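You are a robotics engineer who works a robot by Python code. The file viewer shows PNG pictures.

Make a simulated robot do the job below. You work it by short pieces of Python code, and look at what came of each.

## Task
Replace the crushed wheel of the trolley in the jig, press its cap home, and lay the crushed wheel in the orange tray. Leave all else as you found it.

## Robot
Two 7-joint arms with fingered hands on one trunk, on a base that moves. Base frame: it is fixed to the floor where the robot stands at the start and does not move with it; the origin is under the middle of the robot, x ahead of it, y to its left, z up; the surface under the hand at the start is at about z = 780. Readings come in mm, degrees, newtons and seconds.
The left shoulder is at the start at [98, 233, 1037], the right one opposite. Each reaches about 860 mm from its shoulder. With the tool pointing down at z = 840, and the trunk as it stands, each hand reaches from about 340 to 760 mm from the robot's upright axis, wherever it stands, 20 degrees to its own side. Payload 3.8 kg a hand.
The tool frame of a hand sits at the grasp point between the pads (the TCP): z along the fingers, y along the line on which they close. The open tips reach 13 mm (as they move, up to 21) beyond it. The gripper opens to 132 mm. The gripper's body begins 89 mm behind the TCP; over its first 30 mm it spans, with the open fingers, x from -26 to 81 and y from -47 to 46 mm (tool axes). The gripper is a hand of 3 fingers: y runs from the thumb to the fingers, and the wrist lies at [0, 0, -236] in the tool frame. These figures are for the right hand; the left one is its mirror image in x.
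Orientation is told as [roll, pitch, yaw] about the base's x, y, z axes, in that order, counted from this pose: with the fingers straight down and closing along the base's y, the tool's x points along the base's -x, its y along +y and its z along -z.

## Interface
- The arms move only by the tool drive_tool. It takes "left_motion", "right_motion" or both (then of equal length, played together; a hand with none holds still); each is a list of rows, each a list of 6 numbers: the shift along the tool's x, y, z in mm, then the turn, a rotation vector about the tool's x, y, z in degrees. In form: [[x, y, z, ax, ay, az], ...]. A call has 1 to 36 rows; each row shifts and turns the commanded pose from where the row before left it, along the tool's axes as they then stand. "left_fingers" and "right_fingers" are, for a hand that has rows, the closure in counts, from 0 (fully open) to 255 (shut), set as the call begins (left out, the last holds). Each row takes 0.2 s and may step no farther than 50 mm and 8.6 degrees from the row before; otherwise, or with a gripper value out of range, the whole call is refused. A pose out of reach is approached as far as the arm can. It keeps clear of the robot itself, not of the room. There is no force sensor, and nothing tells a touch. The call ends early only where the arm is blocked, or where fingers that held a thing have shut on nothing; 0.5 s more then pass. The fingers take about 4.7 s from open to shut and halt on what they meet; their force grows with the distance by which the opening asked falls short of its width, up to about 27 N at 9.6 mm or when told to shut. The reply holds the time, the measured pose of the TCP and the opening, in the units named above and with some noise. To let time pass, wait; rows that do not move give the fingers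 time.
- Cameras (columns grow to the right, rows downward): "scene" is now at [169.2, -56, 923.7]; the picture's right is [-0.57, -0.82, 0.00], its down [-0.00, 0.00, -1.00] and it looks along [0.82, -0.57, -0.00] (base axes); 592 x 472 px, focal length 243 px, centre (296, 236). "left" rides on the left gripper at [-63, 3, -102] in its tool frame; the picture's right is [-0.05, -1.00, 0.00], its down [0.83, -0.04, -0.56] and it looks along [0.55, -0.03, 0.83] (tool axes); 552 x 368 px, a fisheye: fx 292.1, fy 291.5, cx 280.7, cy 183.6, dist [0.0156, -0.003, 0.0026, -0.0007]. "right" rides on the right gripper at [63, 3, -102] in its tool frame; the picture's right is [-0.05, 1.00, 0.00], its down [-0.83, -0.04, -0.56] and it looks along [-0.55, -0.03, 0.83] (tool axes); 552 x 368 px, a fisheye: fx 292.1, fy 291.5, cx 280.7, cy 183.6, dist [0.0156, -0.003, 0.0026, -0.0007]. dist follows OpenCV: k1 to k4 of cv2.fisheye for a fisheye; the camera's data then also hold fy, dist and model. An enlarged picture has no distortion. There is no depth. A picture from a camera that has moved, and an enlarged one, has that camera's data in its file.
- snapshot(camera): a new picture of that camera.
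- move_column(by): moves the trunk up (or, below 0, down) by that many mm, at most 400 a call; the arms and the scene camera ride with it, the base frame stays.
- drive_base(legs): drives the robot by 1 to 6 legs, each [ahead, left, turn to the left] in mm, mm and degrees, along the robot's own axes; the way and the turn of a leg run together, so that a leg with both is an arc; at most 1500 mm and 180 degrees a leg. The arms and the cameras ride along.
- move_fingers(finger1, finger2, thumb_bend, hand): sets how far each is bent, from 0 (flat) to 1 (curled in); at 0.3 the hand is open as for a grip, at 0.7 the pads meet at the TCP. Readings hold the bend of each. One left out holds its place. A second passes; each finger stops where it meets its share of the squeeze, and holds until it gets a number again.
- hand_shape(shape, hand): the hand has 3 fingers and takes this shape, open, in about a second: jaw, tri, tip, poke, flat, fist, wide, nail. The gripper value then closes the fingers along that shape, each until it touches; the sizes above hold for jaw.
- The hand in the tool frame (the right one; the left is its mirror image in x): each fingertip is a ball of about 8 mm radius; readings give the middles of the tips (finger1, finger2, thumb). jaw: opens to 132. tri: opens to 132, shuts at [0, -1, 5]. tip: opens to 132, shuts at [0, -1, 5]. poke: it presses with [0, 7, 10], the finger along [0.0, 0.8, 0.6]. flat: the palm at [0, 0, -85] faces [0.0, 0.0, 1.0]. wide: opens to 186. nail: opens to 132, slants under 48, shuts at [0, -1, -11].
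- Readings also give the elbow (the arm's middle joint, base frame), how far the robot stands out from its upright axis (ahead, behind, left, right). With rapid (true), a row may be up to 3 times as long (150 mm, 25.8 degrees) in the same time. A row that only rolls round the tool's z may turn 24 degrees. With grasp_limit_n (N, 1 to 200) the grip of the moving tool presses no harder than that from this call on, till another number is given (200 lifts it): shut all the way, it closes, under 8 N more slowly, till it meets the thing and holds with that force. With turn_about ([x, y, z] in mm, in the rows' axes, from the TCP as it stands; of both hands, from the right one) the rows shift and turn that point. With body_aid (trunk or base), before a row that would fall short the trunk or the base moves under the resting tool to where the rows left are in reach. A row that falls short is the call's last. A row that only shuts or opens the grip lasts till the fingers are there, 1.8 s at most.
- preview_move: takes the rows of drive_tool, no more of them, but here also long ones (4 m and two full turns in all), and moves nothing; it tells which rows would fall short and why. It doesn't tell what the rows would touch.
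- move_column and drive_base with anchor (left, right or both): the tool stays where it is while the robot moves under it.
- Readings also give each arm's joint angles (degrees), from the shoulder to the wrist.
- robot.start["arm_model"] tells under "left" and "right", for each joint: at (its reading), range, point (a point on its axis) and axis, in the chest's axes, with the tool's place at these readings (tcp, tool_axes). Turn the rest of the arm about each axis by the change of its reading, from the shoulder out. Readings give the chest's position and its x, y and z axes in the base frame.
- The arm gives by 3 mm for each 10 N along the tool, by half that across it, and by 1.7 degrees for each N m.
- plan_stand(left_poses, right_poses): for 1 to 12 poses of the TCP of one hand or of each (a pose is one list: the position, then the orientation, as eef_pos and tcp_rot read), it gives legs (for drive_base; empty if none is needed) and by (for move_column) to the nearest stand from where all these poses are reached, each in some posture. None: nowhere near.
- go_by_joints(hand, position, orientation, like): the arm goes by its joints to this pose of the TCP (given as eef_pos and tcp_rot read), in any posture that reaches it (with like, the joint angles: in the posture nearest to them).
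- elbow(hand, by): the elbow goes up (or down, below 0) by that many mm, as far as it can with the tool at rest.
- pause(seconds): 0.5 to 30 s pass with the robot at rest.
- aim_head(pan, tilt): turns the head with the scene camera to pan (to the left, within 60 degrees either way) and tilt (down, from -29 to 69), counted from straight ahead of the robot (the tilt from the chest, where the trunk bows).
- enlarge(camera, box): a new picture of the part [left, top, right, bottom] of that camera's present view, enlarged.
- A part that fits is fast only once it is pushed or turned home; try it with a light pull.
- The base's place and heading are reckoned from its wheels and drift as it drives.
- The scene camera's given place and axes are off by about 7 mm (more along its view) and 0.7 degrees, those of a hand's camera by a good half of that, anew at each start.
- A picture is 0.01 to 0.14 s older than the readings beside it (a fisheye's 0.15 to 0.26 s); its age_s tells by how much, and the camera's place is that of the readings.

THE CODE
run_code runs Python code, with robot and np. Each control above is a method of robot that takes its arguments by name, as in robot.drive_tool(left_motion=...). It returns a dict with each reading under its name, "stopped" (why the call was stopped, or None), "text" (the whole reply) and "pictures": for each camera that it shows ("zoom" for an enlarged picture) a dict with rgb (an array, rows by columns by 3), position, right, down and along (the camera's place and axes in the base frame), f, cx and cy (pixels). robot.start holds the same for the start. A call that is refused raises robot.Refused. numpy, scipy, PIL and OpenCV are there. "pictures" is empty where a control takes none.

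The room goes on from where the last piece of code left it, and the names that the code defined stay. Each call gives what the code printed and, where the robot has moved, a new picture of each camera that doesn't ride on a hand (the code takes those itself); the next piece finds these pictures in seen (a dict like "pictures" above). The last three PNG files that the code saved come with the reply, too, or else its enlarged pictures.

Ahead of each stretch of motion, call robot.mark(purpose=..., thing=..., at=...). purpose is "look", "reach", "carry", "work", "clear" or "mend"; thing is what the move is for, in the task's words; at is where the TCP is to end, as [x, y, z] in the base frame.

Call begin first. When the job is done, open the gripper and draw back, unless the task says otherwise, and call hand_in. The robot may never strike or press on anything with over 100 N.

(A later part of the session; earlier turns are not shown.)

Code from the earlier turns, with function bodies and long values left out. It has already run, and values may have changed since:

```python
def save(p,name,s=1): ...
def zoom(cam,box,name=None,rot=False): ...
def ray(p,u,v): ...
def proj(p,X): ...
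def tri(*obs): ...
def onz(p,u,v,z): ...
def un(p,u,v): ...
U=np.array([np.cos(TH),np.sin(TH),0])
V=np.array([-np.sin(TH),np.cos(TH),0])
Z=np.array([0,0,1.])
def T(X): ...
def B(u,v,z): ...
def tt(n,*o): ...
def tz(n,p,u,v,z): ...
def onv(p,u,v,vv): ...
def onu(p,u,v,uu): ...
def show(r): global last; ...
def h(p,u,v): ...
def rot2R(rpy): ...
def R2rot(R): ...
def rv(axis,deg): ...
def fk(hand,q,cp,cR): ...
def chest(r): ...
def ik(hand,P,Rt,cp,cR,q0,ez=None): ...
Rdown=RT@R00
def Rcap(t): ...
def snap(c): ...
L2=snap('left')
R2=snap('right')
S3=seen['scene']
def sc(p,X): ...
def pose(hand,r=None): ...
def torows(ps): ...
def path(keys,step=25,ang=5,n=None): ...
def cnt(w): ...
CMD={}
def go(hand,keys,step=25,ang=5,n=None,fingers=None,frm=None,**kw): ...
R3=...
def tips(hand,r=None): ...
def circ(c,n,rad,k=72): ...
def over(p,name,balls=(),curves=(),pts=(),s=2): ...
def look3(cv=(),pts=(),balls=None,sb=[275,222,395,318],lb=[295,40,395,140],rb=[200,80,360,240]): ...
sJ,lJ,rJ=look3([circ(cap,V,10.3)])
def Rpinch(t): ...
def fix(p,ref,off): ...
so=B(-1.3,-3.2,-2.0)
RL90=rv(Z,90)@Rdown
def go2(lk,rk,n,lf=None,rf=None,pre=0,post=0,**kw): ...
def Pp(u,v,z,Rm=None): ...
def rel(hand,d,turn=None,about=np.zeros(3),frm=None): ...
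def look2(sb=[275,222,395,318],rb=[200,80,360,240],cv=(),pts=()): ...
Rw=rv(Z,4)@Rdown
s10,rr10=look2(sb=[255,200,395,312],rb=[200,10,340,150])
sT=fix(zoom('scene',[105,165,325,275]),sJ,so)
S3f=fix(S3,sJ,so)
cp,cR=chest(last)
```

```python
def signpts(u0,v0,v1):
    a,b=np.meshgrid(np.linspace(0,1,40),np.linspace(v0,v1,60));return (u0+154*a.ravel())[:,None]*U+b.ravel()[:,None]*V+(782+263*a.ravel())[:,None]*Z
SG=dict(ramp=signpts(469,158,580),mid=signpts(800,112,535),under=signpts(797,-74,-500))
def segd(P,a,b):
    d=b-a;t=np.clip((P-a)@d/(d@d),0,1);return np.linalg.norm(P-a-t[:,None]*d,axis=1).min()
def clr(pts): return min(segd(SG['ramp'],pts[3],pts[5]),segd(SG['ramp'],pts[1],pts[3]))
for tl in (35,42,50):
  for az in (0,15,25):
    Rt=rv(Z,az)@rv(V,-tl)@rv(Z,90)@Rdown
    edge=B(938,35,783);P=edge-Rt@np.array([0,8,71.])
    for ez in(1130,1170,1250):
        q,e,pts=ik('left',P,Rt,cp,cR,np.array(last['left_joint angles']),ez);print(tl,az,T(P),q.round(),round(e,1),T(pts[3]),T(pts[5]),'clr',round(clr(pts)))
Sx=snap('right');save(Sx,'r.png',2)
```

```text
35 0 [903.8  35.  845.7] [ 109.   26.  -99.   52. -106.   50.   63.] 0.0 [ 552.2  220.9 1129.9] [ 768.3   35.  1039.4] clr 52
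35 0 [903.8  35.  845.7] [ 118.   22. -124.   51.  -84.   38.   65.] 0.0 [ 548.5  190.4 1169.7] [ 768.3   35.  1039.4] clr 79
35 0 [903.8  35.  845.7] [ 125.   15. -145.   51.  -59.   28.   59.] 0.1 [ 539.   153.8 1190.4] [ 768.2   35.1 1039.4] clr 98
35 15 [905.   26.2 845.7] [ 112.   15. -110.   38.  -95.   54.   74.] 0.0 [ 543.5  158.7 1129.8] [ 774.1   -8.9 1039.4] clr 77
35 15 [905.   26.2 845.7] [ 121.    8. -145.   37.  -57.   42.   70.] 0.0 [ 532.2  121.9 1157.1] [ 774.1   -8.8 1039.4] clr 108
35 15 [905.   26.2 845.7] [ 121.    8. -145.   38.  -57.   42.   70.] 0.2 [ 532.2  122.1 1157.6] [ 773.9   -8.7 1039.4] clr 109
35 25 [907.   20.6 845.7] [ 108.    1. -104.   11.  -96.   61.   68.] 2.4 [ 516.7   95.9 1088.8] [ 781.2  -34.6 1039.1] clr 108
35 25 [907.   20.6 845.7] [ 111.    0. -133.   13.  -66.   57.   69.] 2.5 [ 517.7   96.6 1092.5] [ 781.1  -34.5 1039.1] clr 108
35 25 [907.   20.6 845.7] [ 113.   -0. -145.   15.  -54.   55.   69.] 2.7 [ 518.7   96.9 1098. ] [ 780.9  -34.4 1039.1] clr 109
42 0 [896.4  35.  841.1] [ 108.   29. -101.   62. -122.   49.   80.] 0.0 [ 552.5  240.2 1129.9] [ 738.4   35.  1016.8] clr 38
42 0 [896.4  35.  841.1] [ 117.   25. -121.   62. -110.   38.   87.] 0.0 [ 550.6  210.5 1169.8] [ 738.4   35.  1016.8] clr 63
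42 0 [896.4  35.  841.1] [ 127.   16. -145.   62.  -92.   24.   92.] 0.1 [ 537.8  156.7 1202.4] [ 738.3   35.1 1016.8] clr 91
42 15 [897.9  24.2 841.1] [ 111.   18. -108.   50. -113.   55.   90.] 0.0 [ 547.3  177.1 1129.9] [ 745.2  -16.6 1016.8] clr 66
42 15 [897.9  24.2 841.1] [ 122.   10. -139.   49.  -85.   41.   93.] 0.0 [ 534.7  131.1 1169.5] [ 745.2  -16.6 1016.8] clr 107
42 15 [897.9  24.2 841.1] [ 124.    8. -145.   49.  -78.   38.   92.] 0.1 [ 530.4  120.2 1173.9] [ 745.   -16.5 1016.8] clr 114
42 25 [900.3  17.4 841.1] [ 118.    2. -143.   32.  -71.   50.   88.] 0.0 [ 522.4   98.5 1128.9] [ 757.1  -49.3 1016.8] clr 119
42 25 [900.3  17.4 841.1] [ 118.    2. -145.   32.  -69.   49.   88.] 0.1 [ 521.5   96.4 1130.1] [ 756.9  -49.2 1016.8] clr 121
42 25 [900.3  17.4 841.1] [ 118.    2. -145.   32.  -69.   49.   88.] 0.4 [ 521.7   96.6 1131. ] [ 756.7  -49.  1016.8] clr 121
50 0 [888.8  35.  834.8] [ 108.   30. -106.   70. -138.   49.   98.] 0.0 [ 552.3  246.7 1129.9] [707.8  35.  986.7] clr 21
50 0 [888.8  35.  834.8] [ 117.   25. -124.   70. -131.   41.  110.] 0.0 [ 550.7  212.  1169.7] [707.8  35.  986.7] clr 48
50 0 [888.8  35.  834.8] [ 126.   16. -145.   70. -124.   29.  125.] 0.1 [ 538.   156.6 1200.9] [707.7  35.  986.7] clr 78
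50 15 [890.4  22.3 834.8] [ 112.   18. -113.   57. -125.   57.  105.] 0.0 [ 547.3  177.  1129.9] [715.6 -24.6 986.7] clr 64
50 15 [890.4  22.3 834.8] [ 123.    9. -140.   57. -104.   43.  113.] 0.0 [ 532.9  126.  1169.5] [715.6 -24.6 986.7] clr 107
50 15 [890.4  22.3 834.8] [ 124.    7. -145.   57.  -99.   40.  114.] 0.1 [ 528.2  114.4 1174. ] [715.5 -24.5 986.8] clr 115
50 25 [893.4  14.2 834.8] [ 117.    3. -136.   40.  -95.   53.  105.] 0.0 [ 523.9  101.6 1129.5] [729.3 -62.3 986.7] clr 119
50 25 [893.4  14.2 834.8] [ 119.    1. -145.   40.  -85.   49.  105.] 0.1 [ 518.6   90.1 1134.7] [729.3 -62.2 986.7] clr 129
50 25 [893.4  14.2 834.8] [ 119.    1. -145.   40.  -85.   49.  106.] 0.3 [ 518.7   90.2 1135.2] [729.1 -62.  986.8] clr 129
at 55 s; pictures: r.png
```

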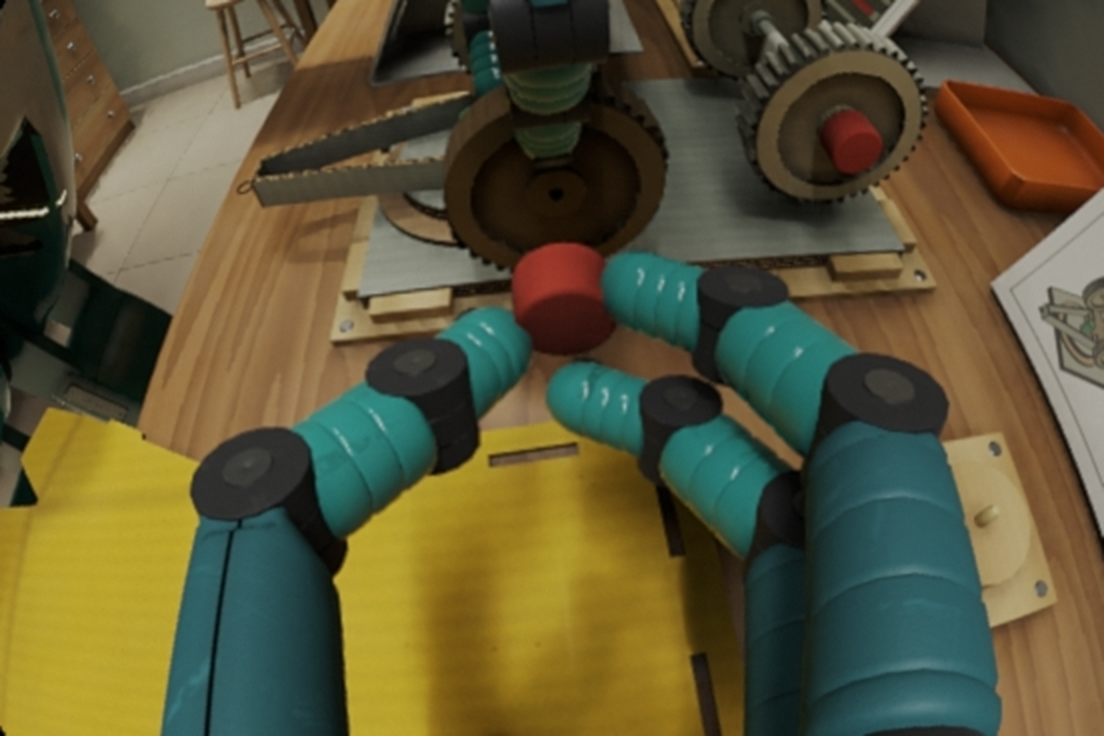

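```python
def simarm(hand,ps,q=None):
    q=np.array(last[hand+'_joint angles']) if q is None else np.array(q);out=[]
    for P,Rt in ps[1:]:
        q,e,pts=ik(hand,P,Rt,cp,cR,q);out.append((q,e,pts))
    return out
o=simarm('left',path([(B(598,1,1066),Rdown),(B(582,18,900),RL90)],n=18),[117.5,39.9,-61.1,94.5,-76.1,104.9,-6.4]);print('check',o[-1][0].round(),T(o[-1][2][3]))
def discpts(c,n,R=37.5,w=8.5): return np.vstack([circ(c+s*w*np.array(n),n,rr_,36) for s in(-1,1) for rr_ in(R,R*.6,R*.2)])
OBS=np.vstack([discpts(B(u,v,848),V) for u,v in[(700,-32),(700,68),(580,68)]]+[np.array([B(u,v,848) for u in(584,700) for v in np.linspace(-50,85,40)])])
from scipy.spatial import cKDTree
OT=cKDTree(OBS)
def Rtr(az,tl,yaw): return rv(Z,az)@rv(V,-tl)@rv(Z,yaw)@Rdown
Rt=Rtr(23,50,90);Ptray=B(941,44,783.5)-Rt@np.array([0,8,71.]);print(T(Ptray))
keys=[(B(587,-66,935),Rw),(B(650,-52,978),Rtr(12,12,35)),(B(790,-15,940),Rtr(22,40,80)),(Ptray+B(-8,-3,26),Rt)]
ps=path([CMD['left']]+keys,step=20,ang=5);print(len(ps),np.abs(torows(ps)).max(0))
for (P,Rm),(q,e,pts) in zip(ps[1:],simarm('left',ps)):
    W=discpts(P+Rm@np.array([0,0,33.5]),Rm[:,1])
    print(T(P),q.round(),round(e,1),T(pts[3]),'arm',round(clr(pts)),'wheel',round(OT.query(W)[0].min()))
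print(robot.preview_move(left_motion=torows(ps))['text'])
```

```text
check [104.  42. -74. 108. -89.  88.  88.] [ 542.7  314.4 1144.9]
[895.7  24.8 835.3]
32 [11.38408249 10.38131371 18.06074688  2.3417326   2.07239342  5.91744563]
[586.  -64.3 890.4] [109.  29. -78.  94. -89.  86.   3.] 0.0 [ 552.6  232.1 1148.6] arm 115 wheel 6
[586.2 -64.6 902.9] [110.  29. -77.  94. -87.  87.   3.] 0.0 [ 552.4  232.1 1155.5] arm 123 wheel 6
[586.5 -65.1 916.9] [111.  29. -76.  94. -86.  88.   3.] 0.0 [ 552.   231.8 1163.1] arm 131 wheel 7
[586.8 -65.6 929.8] [113.  29. -75.  94. -85.  89.   3.] 0.0 [ 551.5  231.3 1170.2] arm 139 wheel 13
[587.4 -66.2 938.2] [113.  30. -75.  94. -85.  89.   5.] 0.0 [ 551.   231.2 1175.4] arm 145 wheel 21
[589.6 -66.3 945.5] [114.  30. -75.  94. -85.  89.  10.] 0.0 [ 550.4  231.8 1181.1] arm 151 wheel 28
[593.9 -65.7 952.7] [115.  30. -75.  95. -85.  89.  14.] 0.0 [ 549.7  232.6 1186.7] arm 156 wheel 36
[600.4 -64.4 959.6] [116.  31. -75.  94. -86.  90.  19.] 0.0 [ 548.9  233.4 1192.2] arm 162 wheel 43
[608.8 -62.4 965.8] [117.  31. -75.  94. -87.  90.  24.] 0.0 [ 548.1  234.1 1197.2] arm 167 wheel 50
[618.8 -59.9 971.1] [117.  31. -75.  93. -87.  90.  28.] 0.0 [ 547.4  234.4 1201.6] arm 170 wheel 45
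[629.9 -57.  975. ] [118.  32. -76.  92. -88.  90.  33.] 0.0 [ 546.7  234.1 1205.1] arm 173 wheel 41
[641.5 -54.1 977.4] [119.  32. -77.  91. -89.  90.  38.] 0.0 [ 546.2  233.1 1207.6] arm 175 wheel 36
[652.7 -51.4 978. ] [119.  31. -77.  90. -91.  90.  43.] 0.0 [ 546.   232.3 1209. ] arm 175 wheel 31
[664.6 -48.6 977.2] [119.  32. -78.  91. -94.  89.  49.] 0.0 [ 545.8  234.6 1209.5] arm 174 wheel 26
[677.6 -45.7 975.4] [119.  32. -79.  91. -97.  88.  55.] 0.0 [ 546.   235.5 1209. ] arm 172 wheel 21
[691.5 -42.5 972.6] [ 119.   32.  -80.   91. -100.   88.   61.] 0.0 [ 546.3  235.1 1207.4] arm 169 wheel 18
[706.2 -39.1 969. ] [ 119.   32.  -81.   90. -104.   87.   66.] 0.0 [ 546.8  233.4 1204.6] arm 164 wheel 21
[721.5 -35.4 964.6] [ 118.   31.  -83.   89. -107.   87.   72.] 0.0 [ 547.5  230.5 1200.9] arm 158 wheel 28
[736.9 -31.4 959.7] [ 118.   30.  -84.   87. -110.   87.   77.] 0.0 [ 548.2  226.4 1196.2] arm 151 wheel 40
[752.5 -27.  954.4] [ 117.   29.  -85.   85. -113.   87.   82.] 0.0 [ 548.9  221.4 1190.6] arm 144 wheel 54
[767.8 -22.4 948.7] [ 116.   28.  -86.   82. -116.   87.   87.] 0.0 [ 549.5  215.5 1184.3] arm 137 wheel 68
[782.7 -17.5 942.9] [ 116.   26.  -87.   79. -119.   87.   91.] 0.0 [ 549.8  208.8 1177.5] arm 130 wheel 78
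[797.2 -12.4 936.7] [ 115.   25.  -88.   77. -121.   86.   94.] 0.0 [ 550.1  204.7 1170.8] arm 122 wheel 86
[811.5  -7.3 928. ] [ 114.   24.  -89.   74. -124.   84.   95.] 0.0 [ 550.5  203.  1163.3] arm 113 wheel 92
[825.6  -2.1 917.5] [ 113.   24.  -90.   71. -126.   82.   96.] 0.0 [ 550.7  200.5 1154.6] arm 103 wheel 98
[839.1   2.9 906.3] [ 111.   23.  -91.   68. -128.   80.   97.] 0.0 [ 550.5  197.1 1145.2] arm 93 wheel 105
[851.6   7.6 895.1] [ 110.   21.  -92.   65. -130.   78.   97.] 0.0 [ 550.   193.1 1135.6] arm 84 wheel 112
[863.   12.  884.6] [ 109.   20.  -93.   62. -131.   76.   98.] 0.0 [ 549.1  188.6 1126.4] arm 76 wheel 120
[872.9  15.9 875.2] [ 108.   19.  -93.   58. -132.   74.   99.] 0.0 [ 547.8  183.8 1117.9] arm 70 wheel 127
[881.2  19.2 867.4] [ 107.   18.  -94.   55. -133.   73.   99.] 0.0 [ 546.4  179.1 1110.5] arm 66 wheel 135
[887.7  21.8 861.3] [ 106.   17.  -94.   53. -134.   71.   99.] 0.0 [ 545.1  175.  1104.5] arm 63 wheel 140
every row is in reach
left fingertips at the last pose, as now bent (base frame): [[825.0, -300.0, 847.0], [825.0, -324.0, 847.0], [844.0, -311.0, 871.0]]
at 55 s; pictures: scene
```

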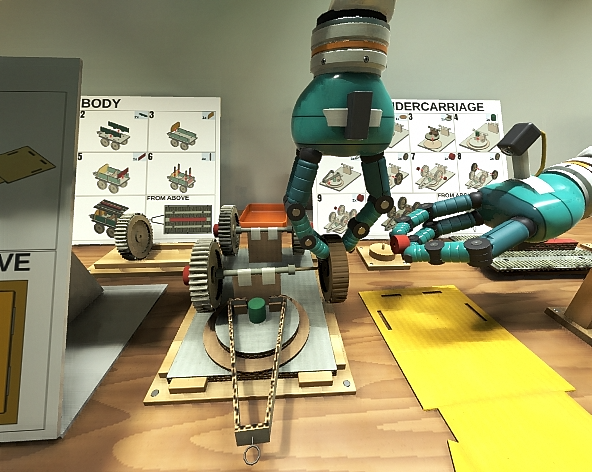

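```python
Rt=Rtr(25,50,90);Ptray=B(940,45,783.5)-Rt@np.array([0,8,71.]);print(T(Ptray))
keys=[(B(587,-67,935),Rw),(B(650,-54,982),Rtr(12,12,35)),(B(775,-25,950),Rtr(23,39,80)),(B(845,2,900),Rt)]
robot.mark(purpose='carry',thing='crushed wheel to the orange tray',at=Ptray.tolist())
r=go('left',keys,n=30)
cp,cR=chest(last);print('clr',clr(fk('left',last['left_joint angles'],cp,cR)[2]))
for q,e,pts in simarm('left',path([CMD['left'],(Ptray,Rt)],n=3)):print(q.round(),round(e,1),T(pts[3]),round(clr(pts)))
Lx=snap('left');save(Lx,'l.png',2);Rx=snap('right');save(Rx,'r.png',2)
s12=fix(zoom('scene',[255,200,395,312]),sJ,so);rr12=zoom('right',[200,10,340,150])
```

```text
[895.4  24.2 835.3]
stopped None t 61.7
left T [846.2   2.9 900.6] rot [-50.3, -0.1, 93.0] w 14.2 elbowT [ 549.2  178.9 1140.1] q [111.6, 19.2, -94.3, 65.3, -131.0, 81.3, 105.8] tips [[-11.7, 14.8, 5.4], [12.6, 14.9, 4.9], [0.0, -16.5, 4.0]]
right T [ 583.  -150.6  873. ] rot [-4.4, 67.1, -119.0] w 9.9 elbowT [ 401.3 -504.9 1169.4] q [97.8, 82.5, -113.6, 108.4, 12.5, 39.6, 141.6] tips [[12.2, 16.9, 6.6], [-11.8, 5.5, 2.0], [-0.1, -12.7, 4.0]]
base [147.8, -62.1, -22.4] chest [168.5, -67.2, 1129.1] [0.8678, -0.3607, -0.3418] head [-3.0, 25.0] trunk [-426.0, 55.0] out [714.0, 280.0, 306.0, 581.0]
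err [1.2 0.9 0.6] [ 0.2 -0.2 -0. ]
clr 92.16815010612656
[ 110.   18.  -95.   60. -132.   78.  104.] 0.0 [ 547.3  175.5 1124. ] 81
[ 107.   15.  -96.   51. -133.   72.  101.] 0.0 [ 543.3  165.  1101.9] 69
[ 105.   12.  -96.   43. -133.   68.   99.] 0.0 [ 538.1  153.8 1085.5] 68
at 62 s; pictures: scene, l.png, r.png
```

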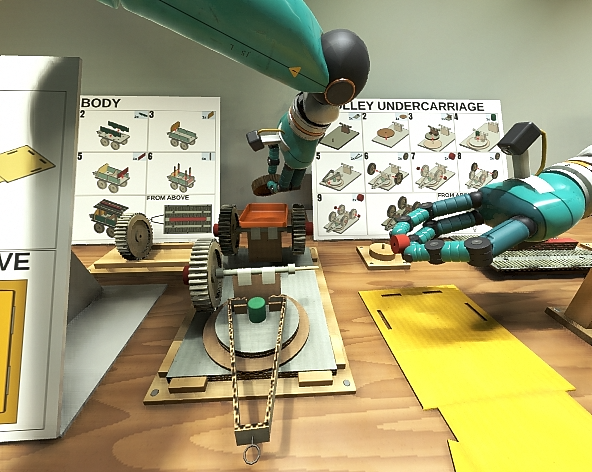

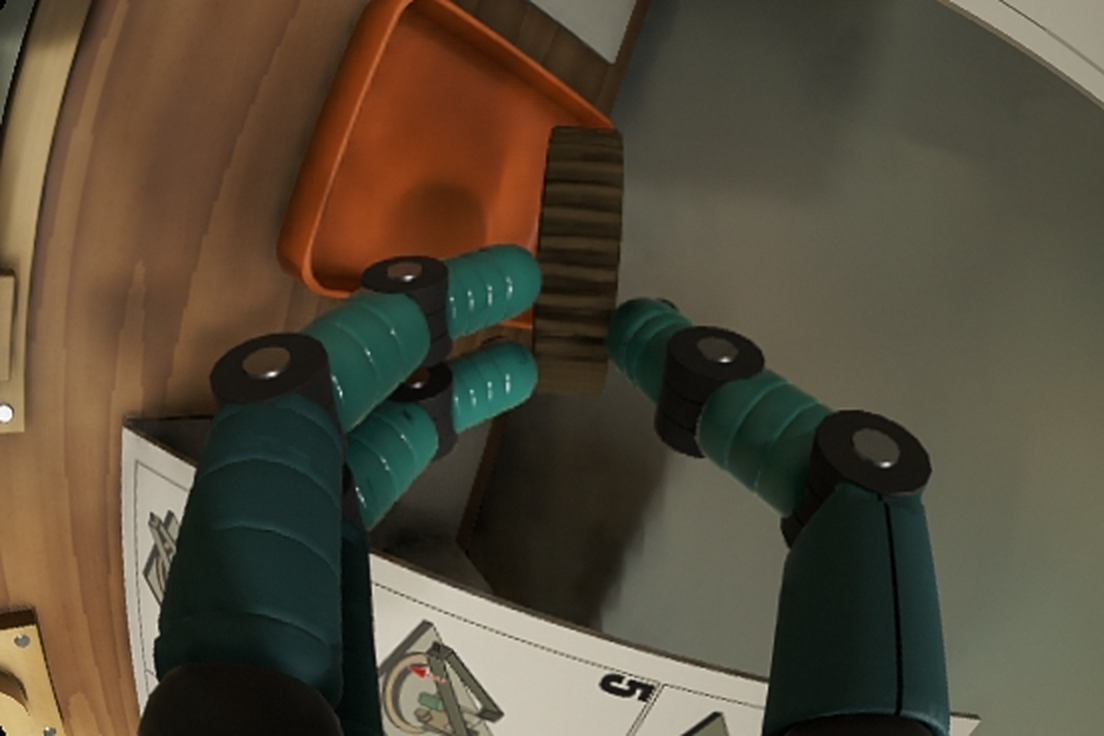

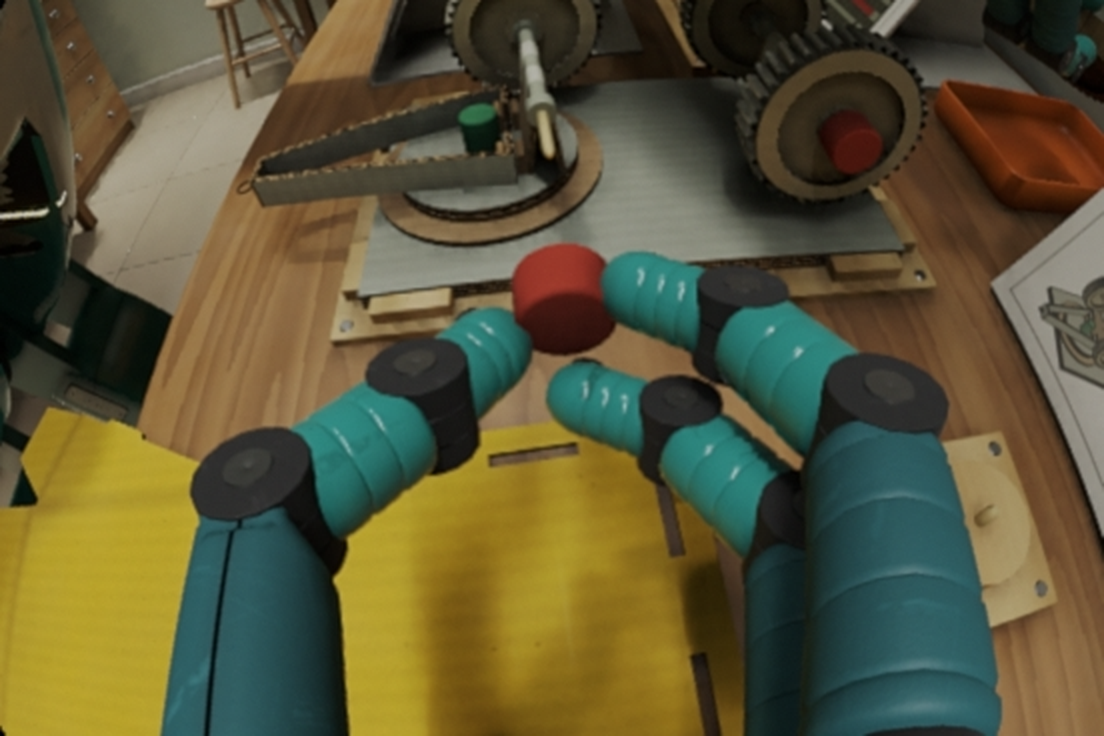

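```python
tt('near R',h(sT,975,483),h(Lx,310,286),h(Rx,1013,178));tt('near L',h(sT,722,484),h(Lx,403,0),h(Rx,944,82));tt('far L',h(sT,770,385),h(Lx,612,122),h(Rx,1066,96))
tt('under BL',h(Lx,123,421),h(Rx,991,287))
r=robot.elbow(hand='left',by=25);show(r)
cp,cR=chest(last)
for q,e,pts in simarm('left',path([CMD['left'],(Ptray,Rt)],n=3)):print(q.round(),round(e,1),T(pts[3]),round(clr(pts)))
```

```text
near R [839.7 -15.5 803.7] [3.3, 3.5, 3.7]
near L [843.5  80.3 805.3] [1.6, 0.8, 1.6]
far L [964.1  77.8 809.3] [3.7, 2.2, 1.6]
under BL [793.2 -71.1 780.3] [0.1, 0.1]
stopped None t 62.6
left T [843.8   2.  899.9] rot [-50.3, -0.1, 93.0] w 14.2 elbowT [ 546.6  168.3 1164. ] q [116.9, 17.9, -104.5, 64.8, -122.3, 75.7, 109.8] tips [[-11.7, 14.8, 5.4], [12.6, 14.9, 4.9], [0.0, -16.5, 4.0]]
right T [ 582.8 -150.4  872.6] rot [-4.6, 67.1, -119.2] w 9.9 elbowT [ 401.7 -504.4 1167.1] q [97.3, 82.1, -113.6, 108.1, 12.7, 39.7, 141.3] tips [[12.2, 16.9, 6.6], [-11.8, 5.5, 2.0], [-0.1, -12.7, 4.0]]
base [147.8, -62.0, -22.4] chest [168.5, -67.1, 1129.7] [0.8691, -0.3612, -0.3378] head [-3.0, 25.0] trunk [-426.0, 55.0] out [713.0, 280.0, 307.0, 581.0]
[ 115.   17. -105.   60. -123.   73.  108.] 0.0 [ 545.   163.5 1148.3] 99
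[ 111.   14. -106.   51. -124.   68.  105.] 0.0 [ 542.3  154.8 1121.4] 83
[ 108.   11. -106.   43. -124.   64.  102.] 0.0 [ 537.8  145.4 1101. ] 77
at 63 s; pictures: scene
```

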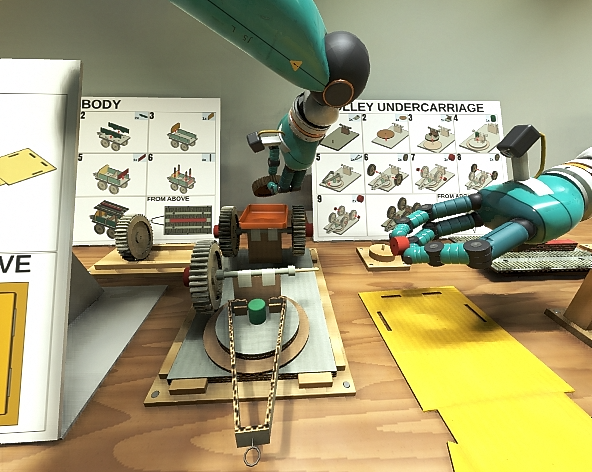

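```python
Ptray=B(896,19.5,836.5)
r=go('left',[(B(884,15,866),Rt),(Ptray,Rt)],n=8,frm=pose('left'))
cp,cR=chest(last);print('clr',clr(fk('left',last['left_joint angles'],cp,cR)[2]))
Lx=snap('left');save(Lx,'l.png',2);Rx=zoom('right',[450,10,552,115]);save(Rx,'r.png',2);save(zoom('scene',[205,150,335,250]),'a.png',2)
```

```text
stopped None t 64.5
left T [896.8  19.3 837.1] rot [-50.1, 0.3, 92.9] w 14.3 elbowT [ 536.3  139.1 1099. ] q [107.7, 9.9, -105.5, 41.1, -124.0, 64.2, 100.5] tips [[-11.7, 14.8, 5.4], [12.6, 14.9, 4.9], [0.0, -16.5, 4.0]]
right T [ 582.8 -150.8  873.1] rot [-4.4, 67.2, -119.2] w 9.6 elbowT [ 401.7 -504.4 1167.1] q [97.4, 82.2, -113.6, 108.1, 12.7, 39.7, 141.4] tips [[12.2, 16.9, 6.6], [-11.8, 5.5, 2.0], [-0.1, -12.7, 4.0]]
base [147.8, -62.1, -22.4] chest [168.2, -67.1, 1129.8] [0.8693, -0.3613, -0.3374] head [-3.0, 25.0] trunk [-426.0, 55.0] out [764.0, 280.0, 312.0, 581.0]
err [ 0.8 -0.2  0.6] [-0.2 -0.2 -0.1]
clr 80.82844698445687
at 65 s; pictures: scene, l.png, r.png, a.png
```

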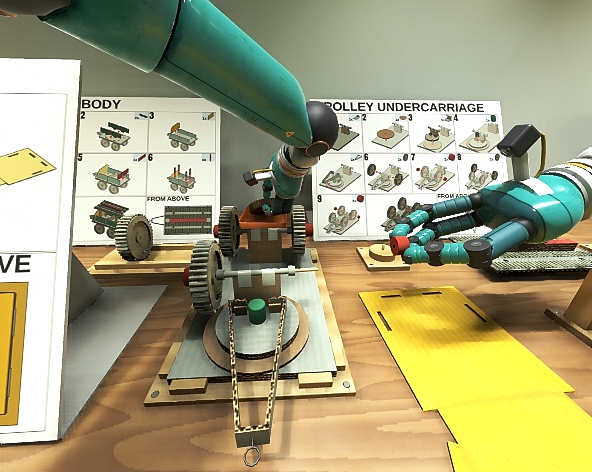

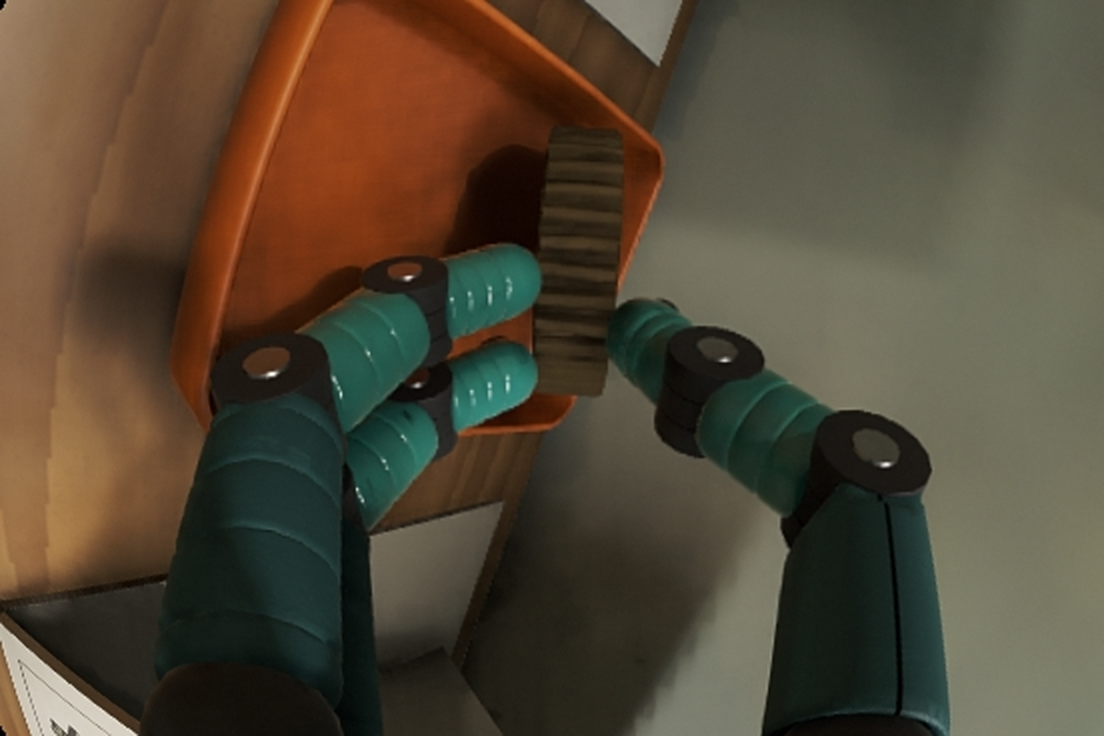

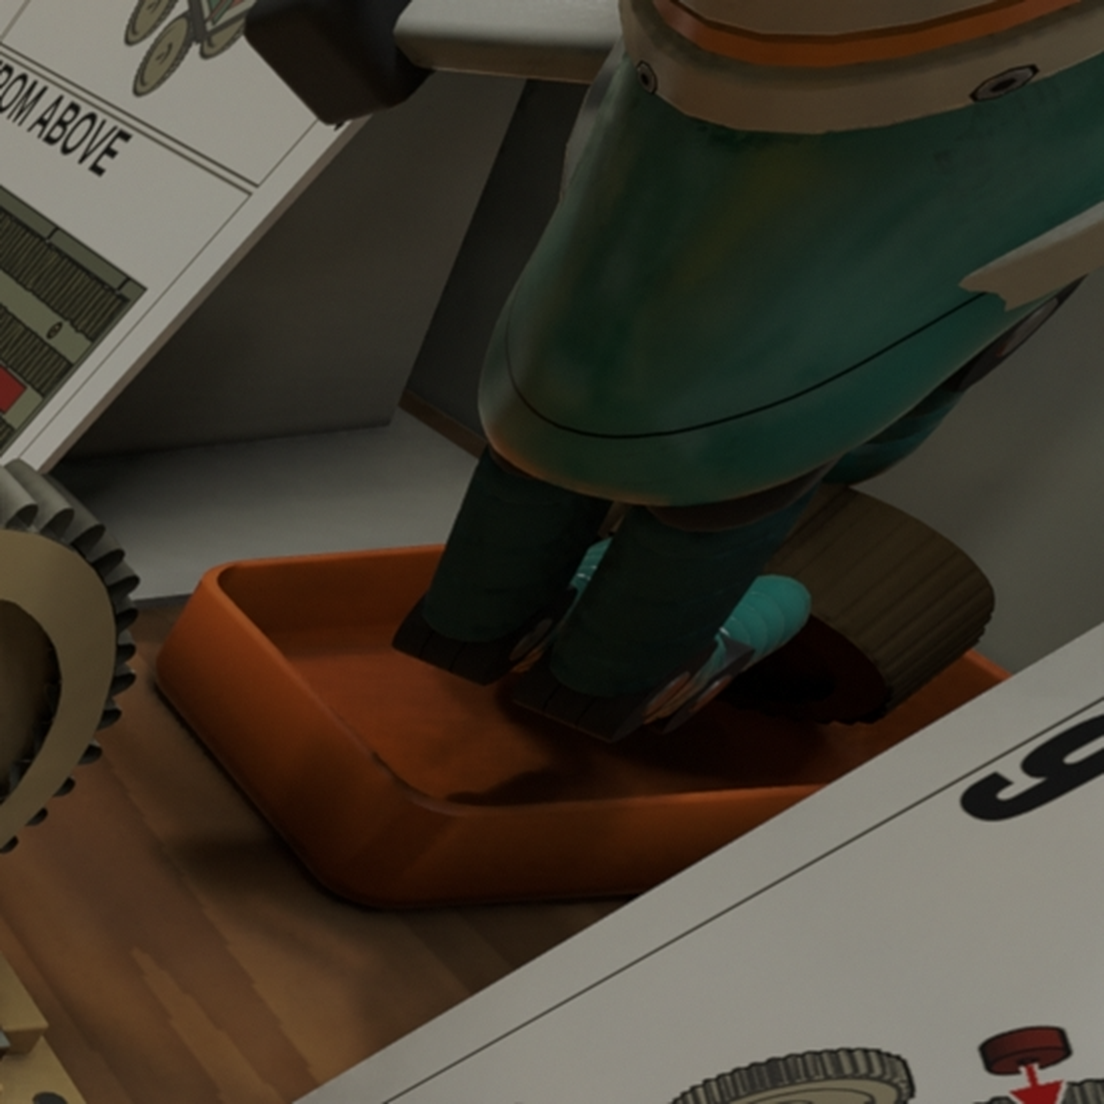

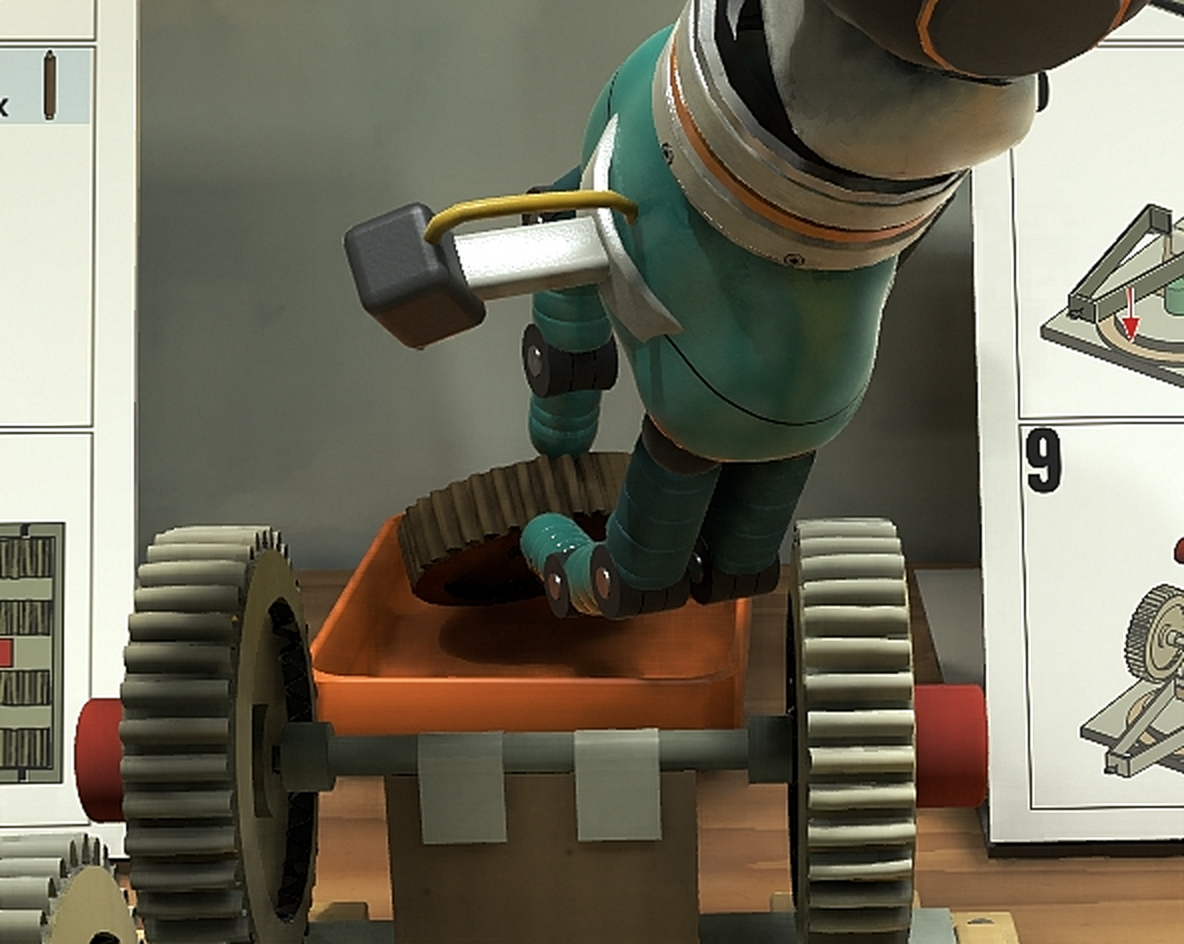

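```python
r=go('left',[rel('left',(0,0,-2.5))],n=2)
robot.mark(purpose='clear',thing='crushed wheel in the orange tray',at=B(868,7,870).tolist())
k1=rel('left',(-11,-5,6));k2=rel('left',(-28,-12,36))
r=robot.drive_tool(left_motion=[[0]*6]*5+torows(path([CMD['left'],k1,k2],n=7)),left_fingers=cnt(40));show(r);CMD['left']=k2
Lx=snap('left');save(Lx,'l.png',2);Rx=zoom('right',[450,10,552,115]);save(Rx,'r.png',2)
```

```text
stopped None t 65.3
left T [897.8  19.9 834.8] rot [-50.1, 0.4, 92.9] w 14.3 elbowT [ 534.1  137.9 1096.8] q [107.4, 9.8, -105.6, 40.7, -124.2, 63.9, 100.6] tips [[-12.4, 15.0, 5.7], [12.6, 14.9, 4.9], [-0.5, -15.1, 3.2]]
right T [ 582.6 -150.6  872.9] rot [-4.5, 67.2, -119.2] w 9.6 elbowT [ 401.7 -504.4 1167.1] q [97.4, 82.2, -113.6, 108.1, 12.7, 39.7, 141.3] tips [[12.2, 16.9, 6.6], [-11.8, 5.5, 2.0], [-0.1, -12.7, 4.0]]
base [147.8, -62.1, -22.4] chest [168.2, -67.0, 1129.7] [0.8692, -0.3613, -0.3375] head [-3.0, 25.0] trunk [-426.0, 55.0] out [764.0, 280.0, 313.0, 581.0]
err [1.8 0.4 0.8] [-0.3 -0.3 -0.1]
stopped None t 69.1
left T [868.9   6.8 870.7] rot [-49.7, 0.1, 93.0] w 40.1 elbowT [ 539.3  156.6 1135.4] q [112.6, 14.8, -104.4, 54.8, -123.5, 71.0, 105.5] tips [[-12.1, 27.8, 4.0], [11.9, 27.4, 5.3], [0.3, -29.6, 3.9]]
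right T [ 582.9 -150.6  872.9] rot [-4.5, 67.2, -119.2] w 9.6 elbowT [ 401.7 -504.4 1167.1] q [97.4, 82.2, -113.6, 108.1, 12.7, 39.7, 141.4] tips [[12.2, 16.9, 6.6], [-11.8, 5.5, 2.0], [-0.1, -12.7, 4.0]]
base [147.8, -62.1, -22.4] chest [168.4, -67.1, 1129.7] [0.8692, -0.3612, -0.3377] head [-3.0, 25.0] trunk [-426.0, 55.0] out [745.0, 280.0, 309.0, 581.0]
at 69 s; pictures: scene, l.png, r.png
```

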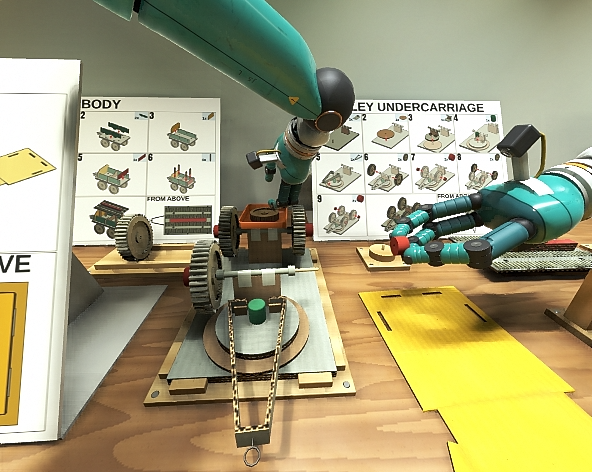

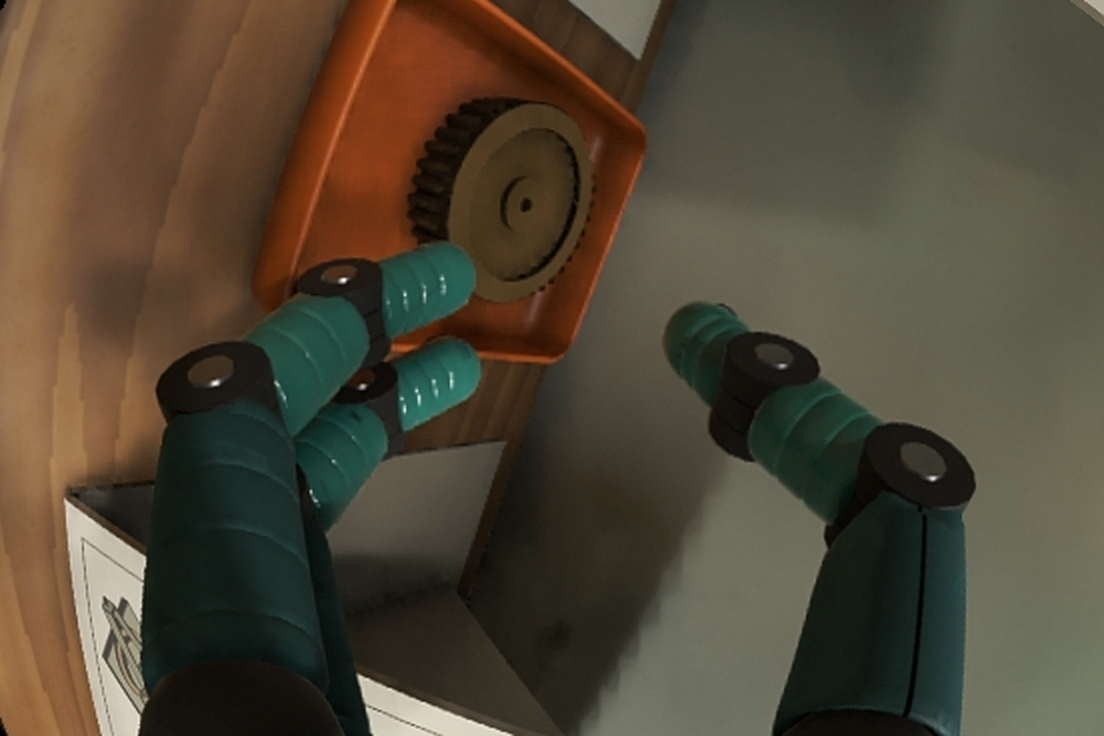

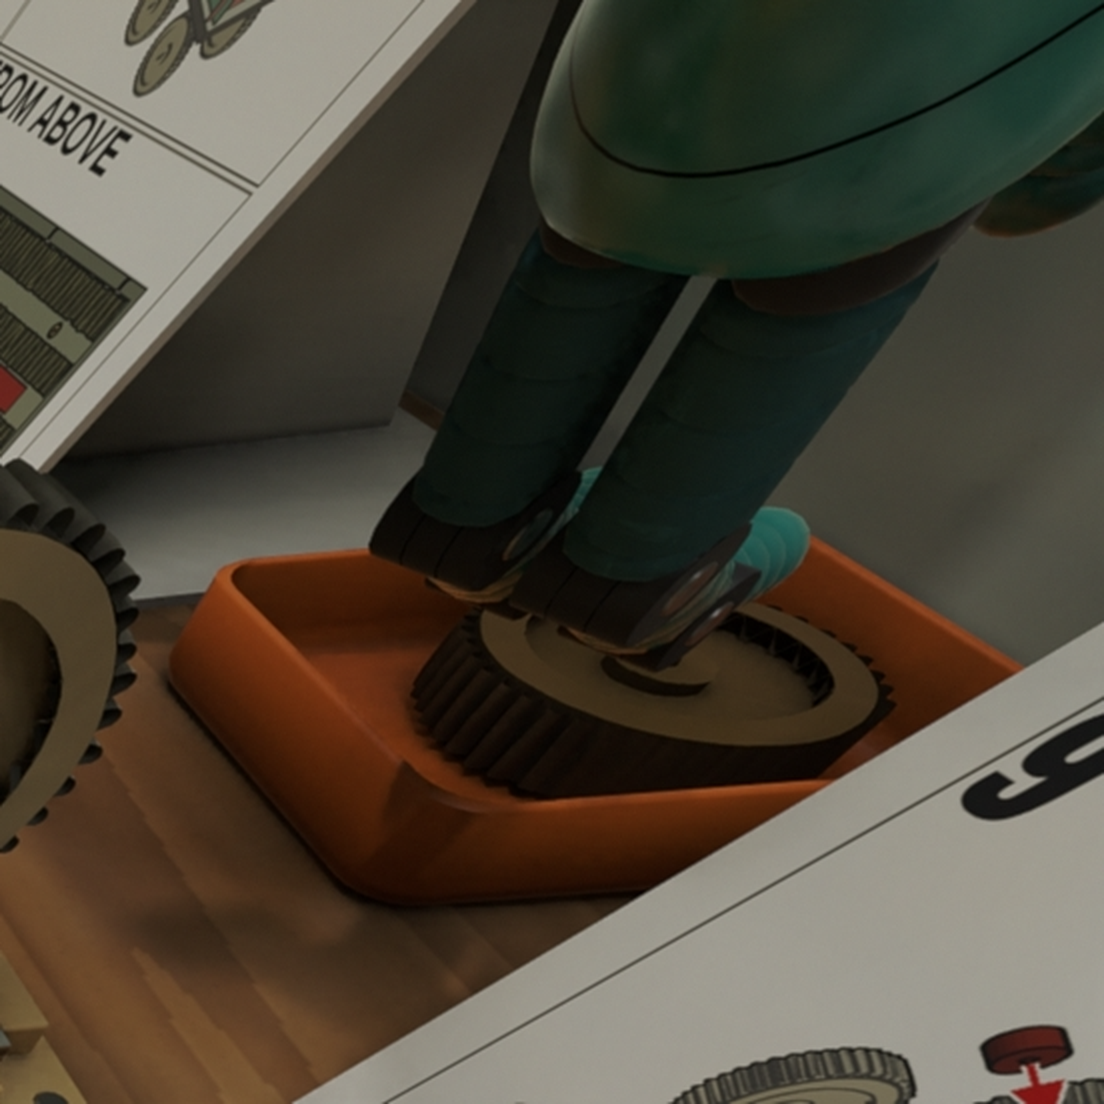

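```python
HP=np.array([[x,y,z] for x in(-24,24) for y in(-58,0,58) for z in(-40,)]+[[x,y,13] for x in(-20,20) for y in(-38,38)]+[[x,y,z] for x in(-28,36) for y in(-47,0,47) for z in(-90,-130)]+[[-85,y,z] for y in(-15,15) for z in(-90,-130)]+[[40*np.cos(a),40*np.sin(a),z] for a in np.linspace(0,6.28,12) for z in(-160,-200,-236)])
ST=cKDTree(np.vstack(list(SG.values())))
keys=[(B(790,5,945),Rtr(18,32,68)),(B(738,100,955),Rtr(6,8,22)),(B(727,226,905),Rdown)]
ps=path([CMD['left']]+keys,n=26);print(np.linalg.norm(np.array(torows(ps))[:,3:],axis=1).max())
cp,cR=chest(last)
ps2=ps+[(B(727,226,860),Rdown)]
for (P,Rm),(q,e,pts) in zip(ps2[1:],simarm('left',ps2)):
    H=P+HP@Rm.T
    print(T(P),q.round(),round(e,1),T(pts[3]),'arm',round(clr(pts)),'hand',round(OT.query(H)[0].min()),round(ST.query(H)[0].min()))
print(robot.preview_move(left_motion=torows(ps2))['text'])
```

```text
6.313571047585673
[862.1   6.2 876.1] [ 114.   16. -104.   58. -123.   72.  105.] 0.0 [ 544.9  163.  1142.9] arm 96 hand 45 42
[854.1   4.7 884.3] [ 115.   18. -103.   62. -121.   72.  103.] 0.0 [ 546.3  170.7 1153.5] arm 101 hand 48 52
[844.3   3.  894.4] [ 116.   20. -103.   66. -120.   73.  101.] 0.0 [ 547.3  179.3 1165.7] arm 108 hand 50 55
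[833.1   1.4 905.8] [ 118.   22. -102.   70. -117.   74.   97.] 0.0 [ 547.6  188.6 1178.6] arm 116 hand 48 59
[8.211e+02 2.000e-01 9.177e+02] [ 120.   25. -101.   73. -115.   74.   93.] 0.0 [ 547.2  198.1 1191.3] arm 126 hand 46 64
[ 8.093e+02 -1.000e-01  9.291e+02] [ 121.   27.  -99.   76. -112.   75.   89.] 0.0 [ 546.3  207.6 1202.7] arm 136 hand 48 67
[7.988e+02 9.000e-01 9.386e+02] [ 122.   29.  -98.   78. -108.   75.   83.] 0.0 [ 545.1  216.8 1211.7] arm 144 hand 54 73
[791.2   3.9 944.4] [ 122.   31.  -97.   79. -105.   75.   76.] 0.0 [ 544.3  225.5 1217.1] arm 149 hand 55 79
[786.6   8.8 946.4] [ 122.   33.  -96.   80. -103.   75.   70.] 0.0 [ 543.7  236.7 1219.9] arm 150 hand 54 84
[781.9  14.7 948.1] [ 122.   35.  -95.   82. -101.   74.   63.] 0.0 [ 542.8  248.9 1222.3] arm 150 hand 57 90
[777.1  21.4 949.7] [122.  37. -95.  83. -99.  73.  56.] 0.0 [ 541.6  261.  1224. ] arm 151 hand 61 97
[772.1  29.  951.1] [121.  39. -94.  84. -96.  73.  48.] 0.0 [ 540.1  272.7 1225. ] arm 151 hand 55 106
[767.   37.7 952.2] [121.  41. -93.  84. -94.  73.  40.] 0.0 [ 538.5  283.9 1225.3] arm 151 hand 49 109
[761.8  47.3 953.2] [120.  43. -92.  85. -91.  73.  32.] 0.0 [ 536.6  294.6 1225.1] arm 152 hand 46 104
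[756.5  57.8 954. ] [120.  45. -91.  85. -89.  74.  24.] 0.0 [ 534.6  304.7 1224.5] arm 153 hand 48 101
[751.1  69.3 954.5] [119.  46. -91.  85. -87.  75.  16.] 0.0 [ 532.5  314.1 1223.7] arm 154 hand 49 91
[745.7  81.4 954.8] [119.  48. -90.  85. -84.  77.   8.] 0.0 [ 530.3  322.9 1222.7] arm 155 hand 56 78
[740.4  94.2 955. ] [118.  49. -90.  85. -82.  78.   1.] 0.0 [ 528.1  331.1 1221.6] arm 156 hand 66 66
[735.4 108.1 954.1] [117.  51. -89.  85. -81.  79.  -6.] 0.0 [ 524.8  341.6 1220.2] arm 156 hand 62 55
[732.2 125.7 949.2] [116.  54. -89.  86. -80.  79. -13.] 0.0 [ 520.5  355.2 1216.6] arm 152 hand 55 52
[730.3 145.5 941.5] [115.  56. -89.  87. -80.  79. -20.] 0.0 [ 515.7  368.6 1211.8] arm 146 hand 53 55
[729.2 165.6 932.7] [113.  58. -89.  87. -79.  79. -26.] 0.0 [ 511.   380.8 1206.7] arm 139 hand 60 56
[728.5 184.6 924. ] [112.  60. -89.  86. -79.  79. -32.] 0.0 [ 506.5  391.1 1201.8] arm 132 hand 73 59
[727.9 201.5 916.1] [110.  61. -89.  86. -79.  79. -38.] 0.0 [ 502.5  399.4 1197.5] arm 125 hand 87 62
[727.4 215.4 909.7] [109.  62. -89.  85. -79.  79. -42.] 0.0 [ 499.3  405.8 1194. ] arm 120 hand 101 66
[727. 226. 905.] [109.  63. -89.  85. -79.  79. -46.] 0.0 [ 496.9  410.3 1191.5] arm 116 hand 109 67
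[727. 226. 860.] [105.  61. -91.  84. -81.  75. -45.] 0.0 [ 501.6  407.9 1170.7] arm 81 hand 93 66
every row is in reach
left fingertips at the last pose, as now bent (base frame): [[781.0, -41.0, 856.0], [759.0, -32.0, 856.0], [749.0, -90.0, 857.0]]
at 69 s; pictures: scene
```

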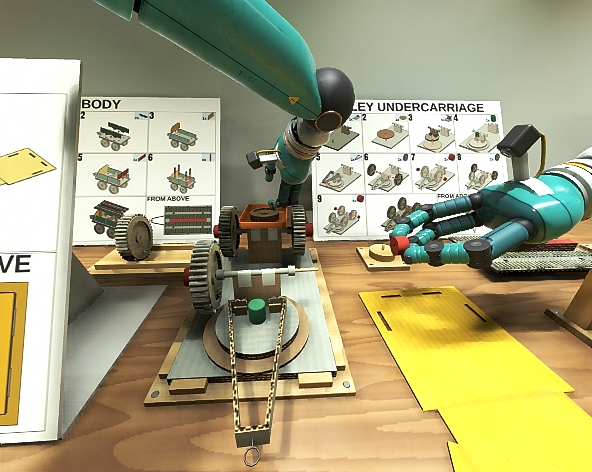

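```python
robot.mark(purpose='reach',thing='spare wheel',at=B(727,226,860).tolist())
r=go('left',keys,n=24)
cp,cR=chest(last);print('clr',clr(fk('left',last['left_joint angles'],cp,cR)[2]))
for q,e,pts in simarm('left',path([CMD['left'],(B(727,226,860),Rdown)],n=2)):print(q.round(),round(e,1),T(pts[3]),round(clr(pts)))
def sz(box):
    p=dict(zoom('scene',box));p['position']=p['position']+so;return p
s13=sz([80,150,230,270]);over(s13,'a.png',tips('left'));l13=zoom('left',[150,30,420,300]);over(l13,'b.png',tips('left'));r13=last
print((proj(s13,tips('left'))+.5)*2-.5,(proj(l13,tips('left'))+.5)*2-.5)
```

```text
stopped None t 74.3
left T [728.3 225.2 905.1] rot [0.0, 0.0, -22.0] w 40.1 elbowT [ 496.7  407.1 1194.5] q [109.4, 62.8, -90.3, 84.4, -78.0, 78.7, -46.1] tips [[-12.1, 27.8, 4.0], [11.9, 27.4, 5.3], [0.3, -29.6, 3.9]]
right T [ 582.8 -150.5  873.1] rot [-4.4, 67.2, -119.2] w 9.6 elbowT [ 401.7 -504.4 1167.1] q [97.5, 82.3, -113.6, 108.2, 12.6, 39.6, 141.4] tips [[12.2, 16.9, 6.6], [-11.8, 5.5, 2.0], [-0.1, -12.7, 4.0]]
base [147.8, -62.0, -22.4] chest [168.6, -67.0, 1129.2] [0.8687, -0.3612, -0.3389] head [-3.0, 24.9] trunk [-426.0, 55.0] out [655.0, 280.0, 488.0, 581.0]
err [ 1.3 -0.8  0.1] [0. 0. 0.]
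clr 116.92738175046559
[107.  62. -91.  85. -79.  76. -46.] 0.0 [ 499.4  408.9 1183.5] 99
[106.  61. -92.  84. -80.  74. -45.] 0.0 [ 501.9  407.3 1172.9] 82
[[222.8955755  317.55255281]
 [143.44330609 357.52474612]
 [496.82174589 328.78365304]] [[298.77304718 465.41282339]
 [318.17171116 633.9633379 ]
 [775.40730648 581.04203792]]
at 74 s; pictures: scene, a.png, b.png
```

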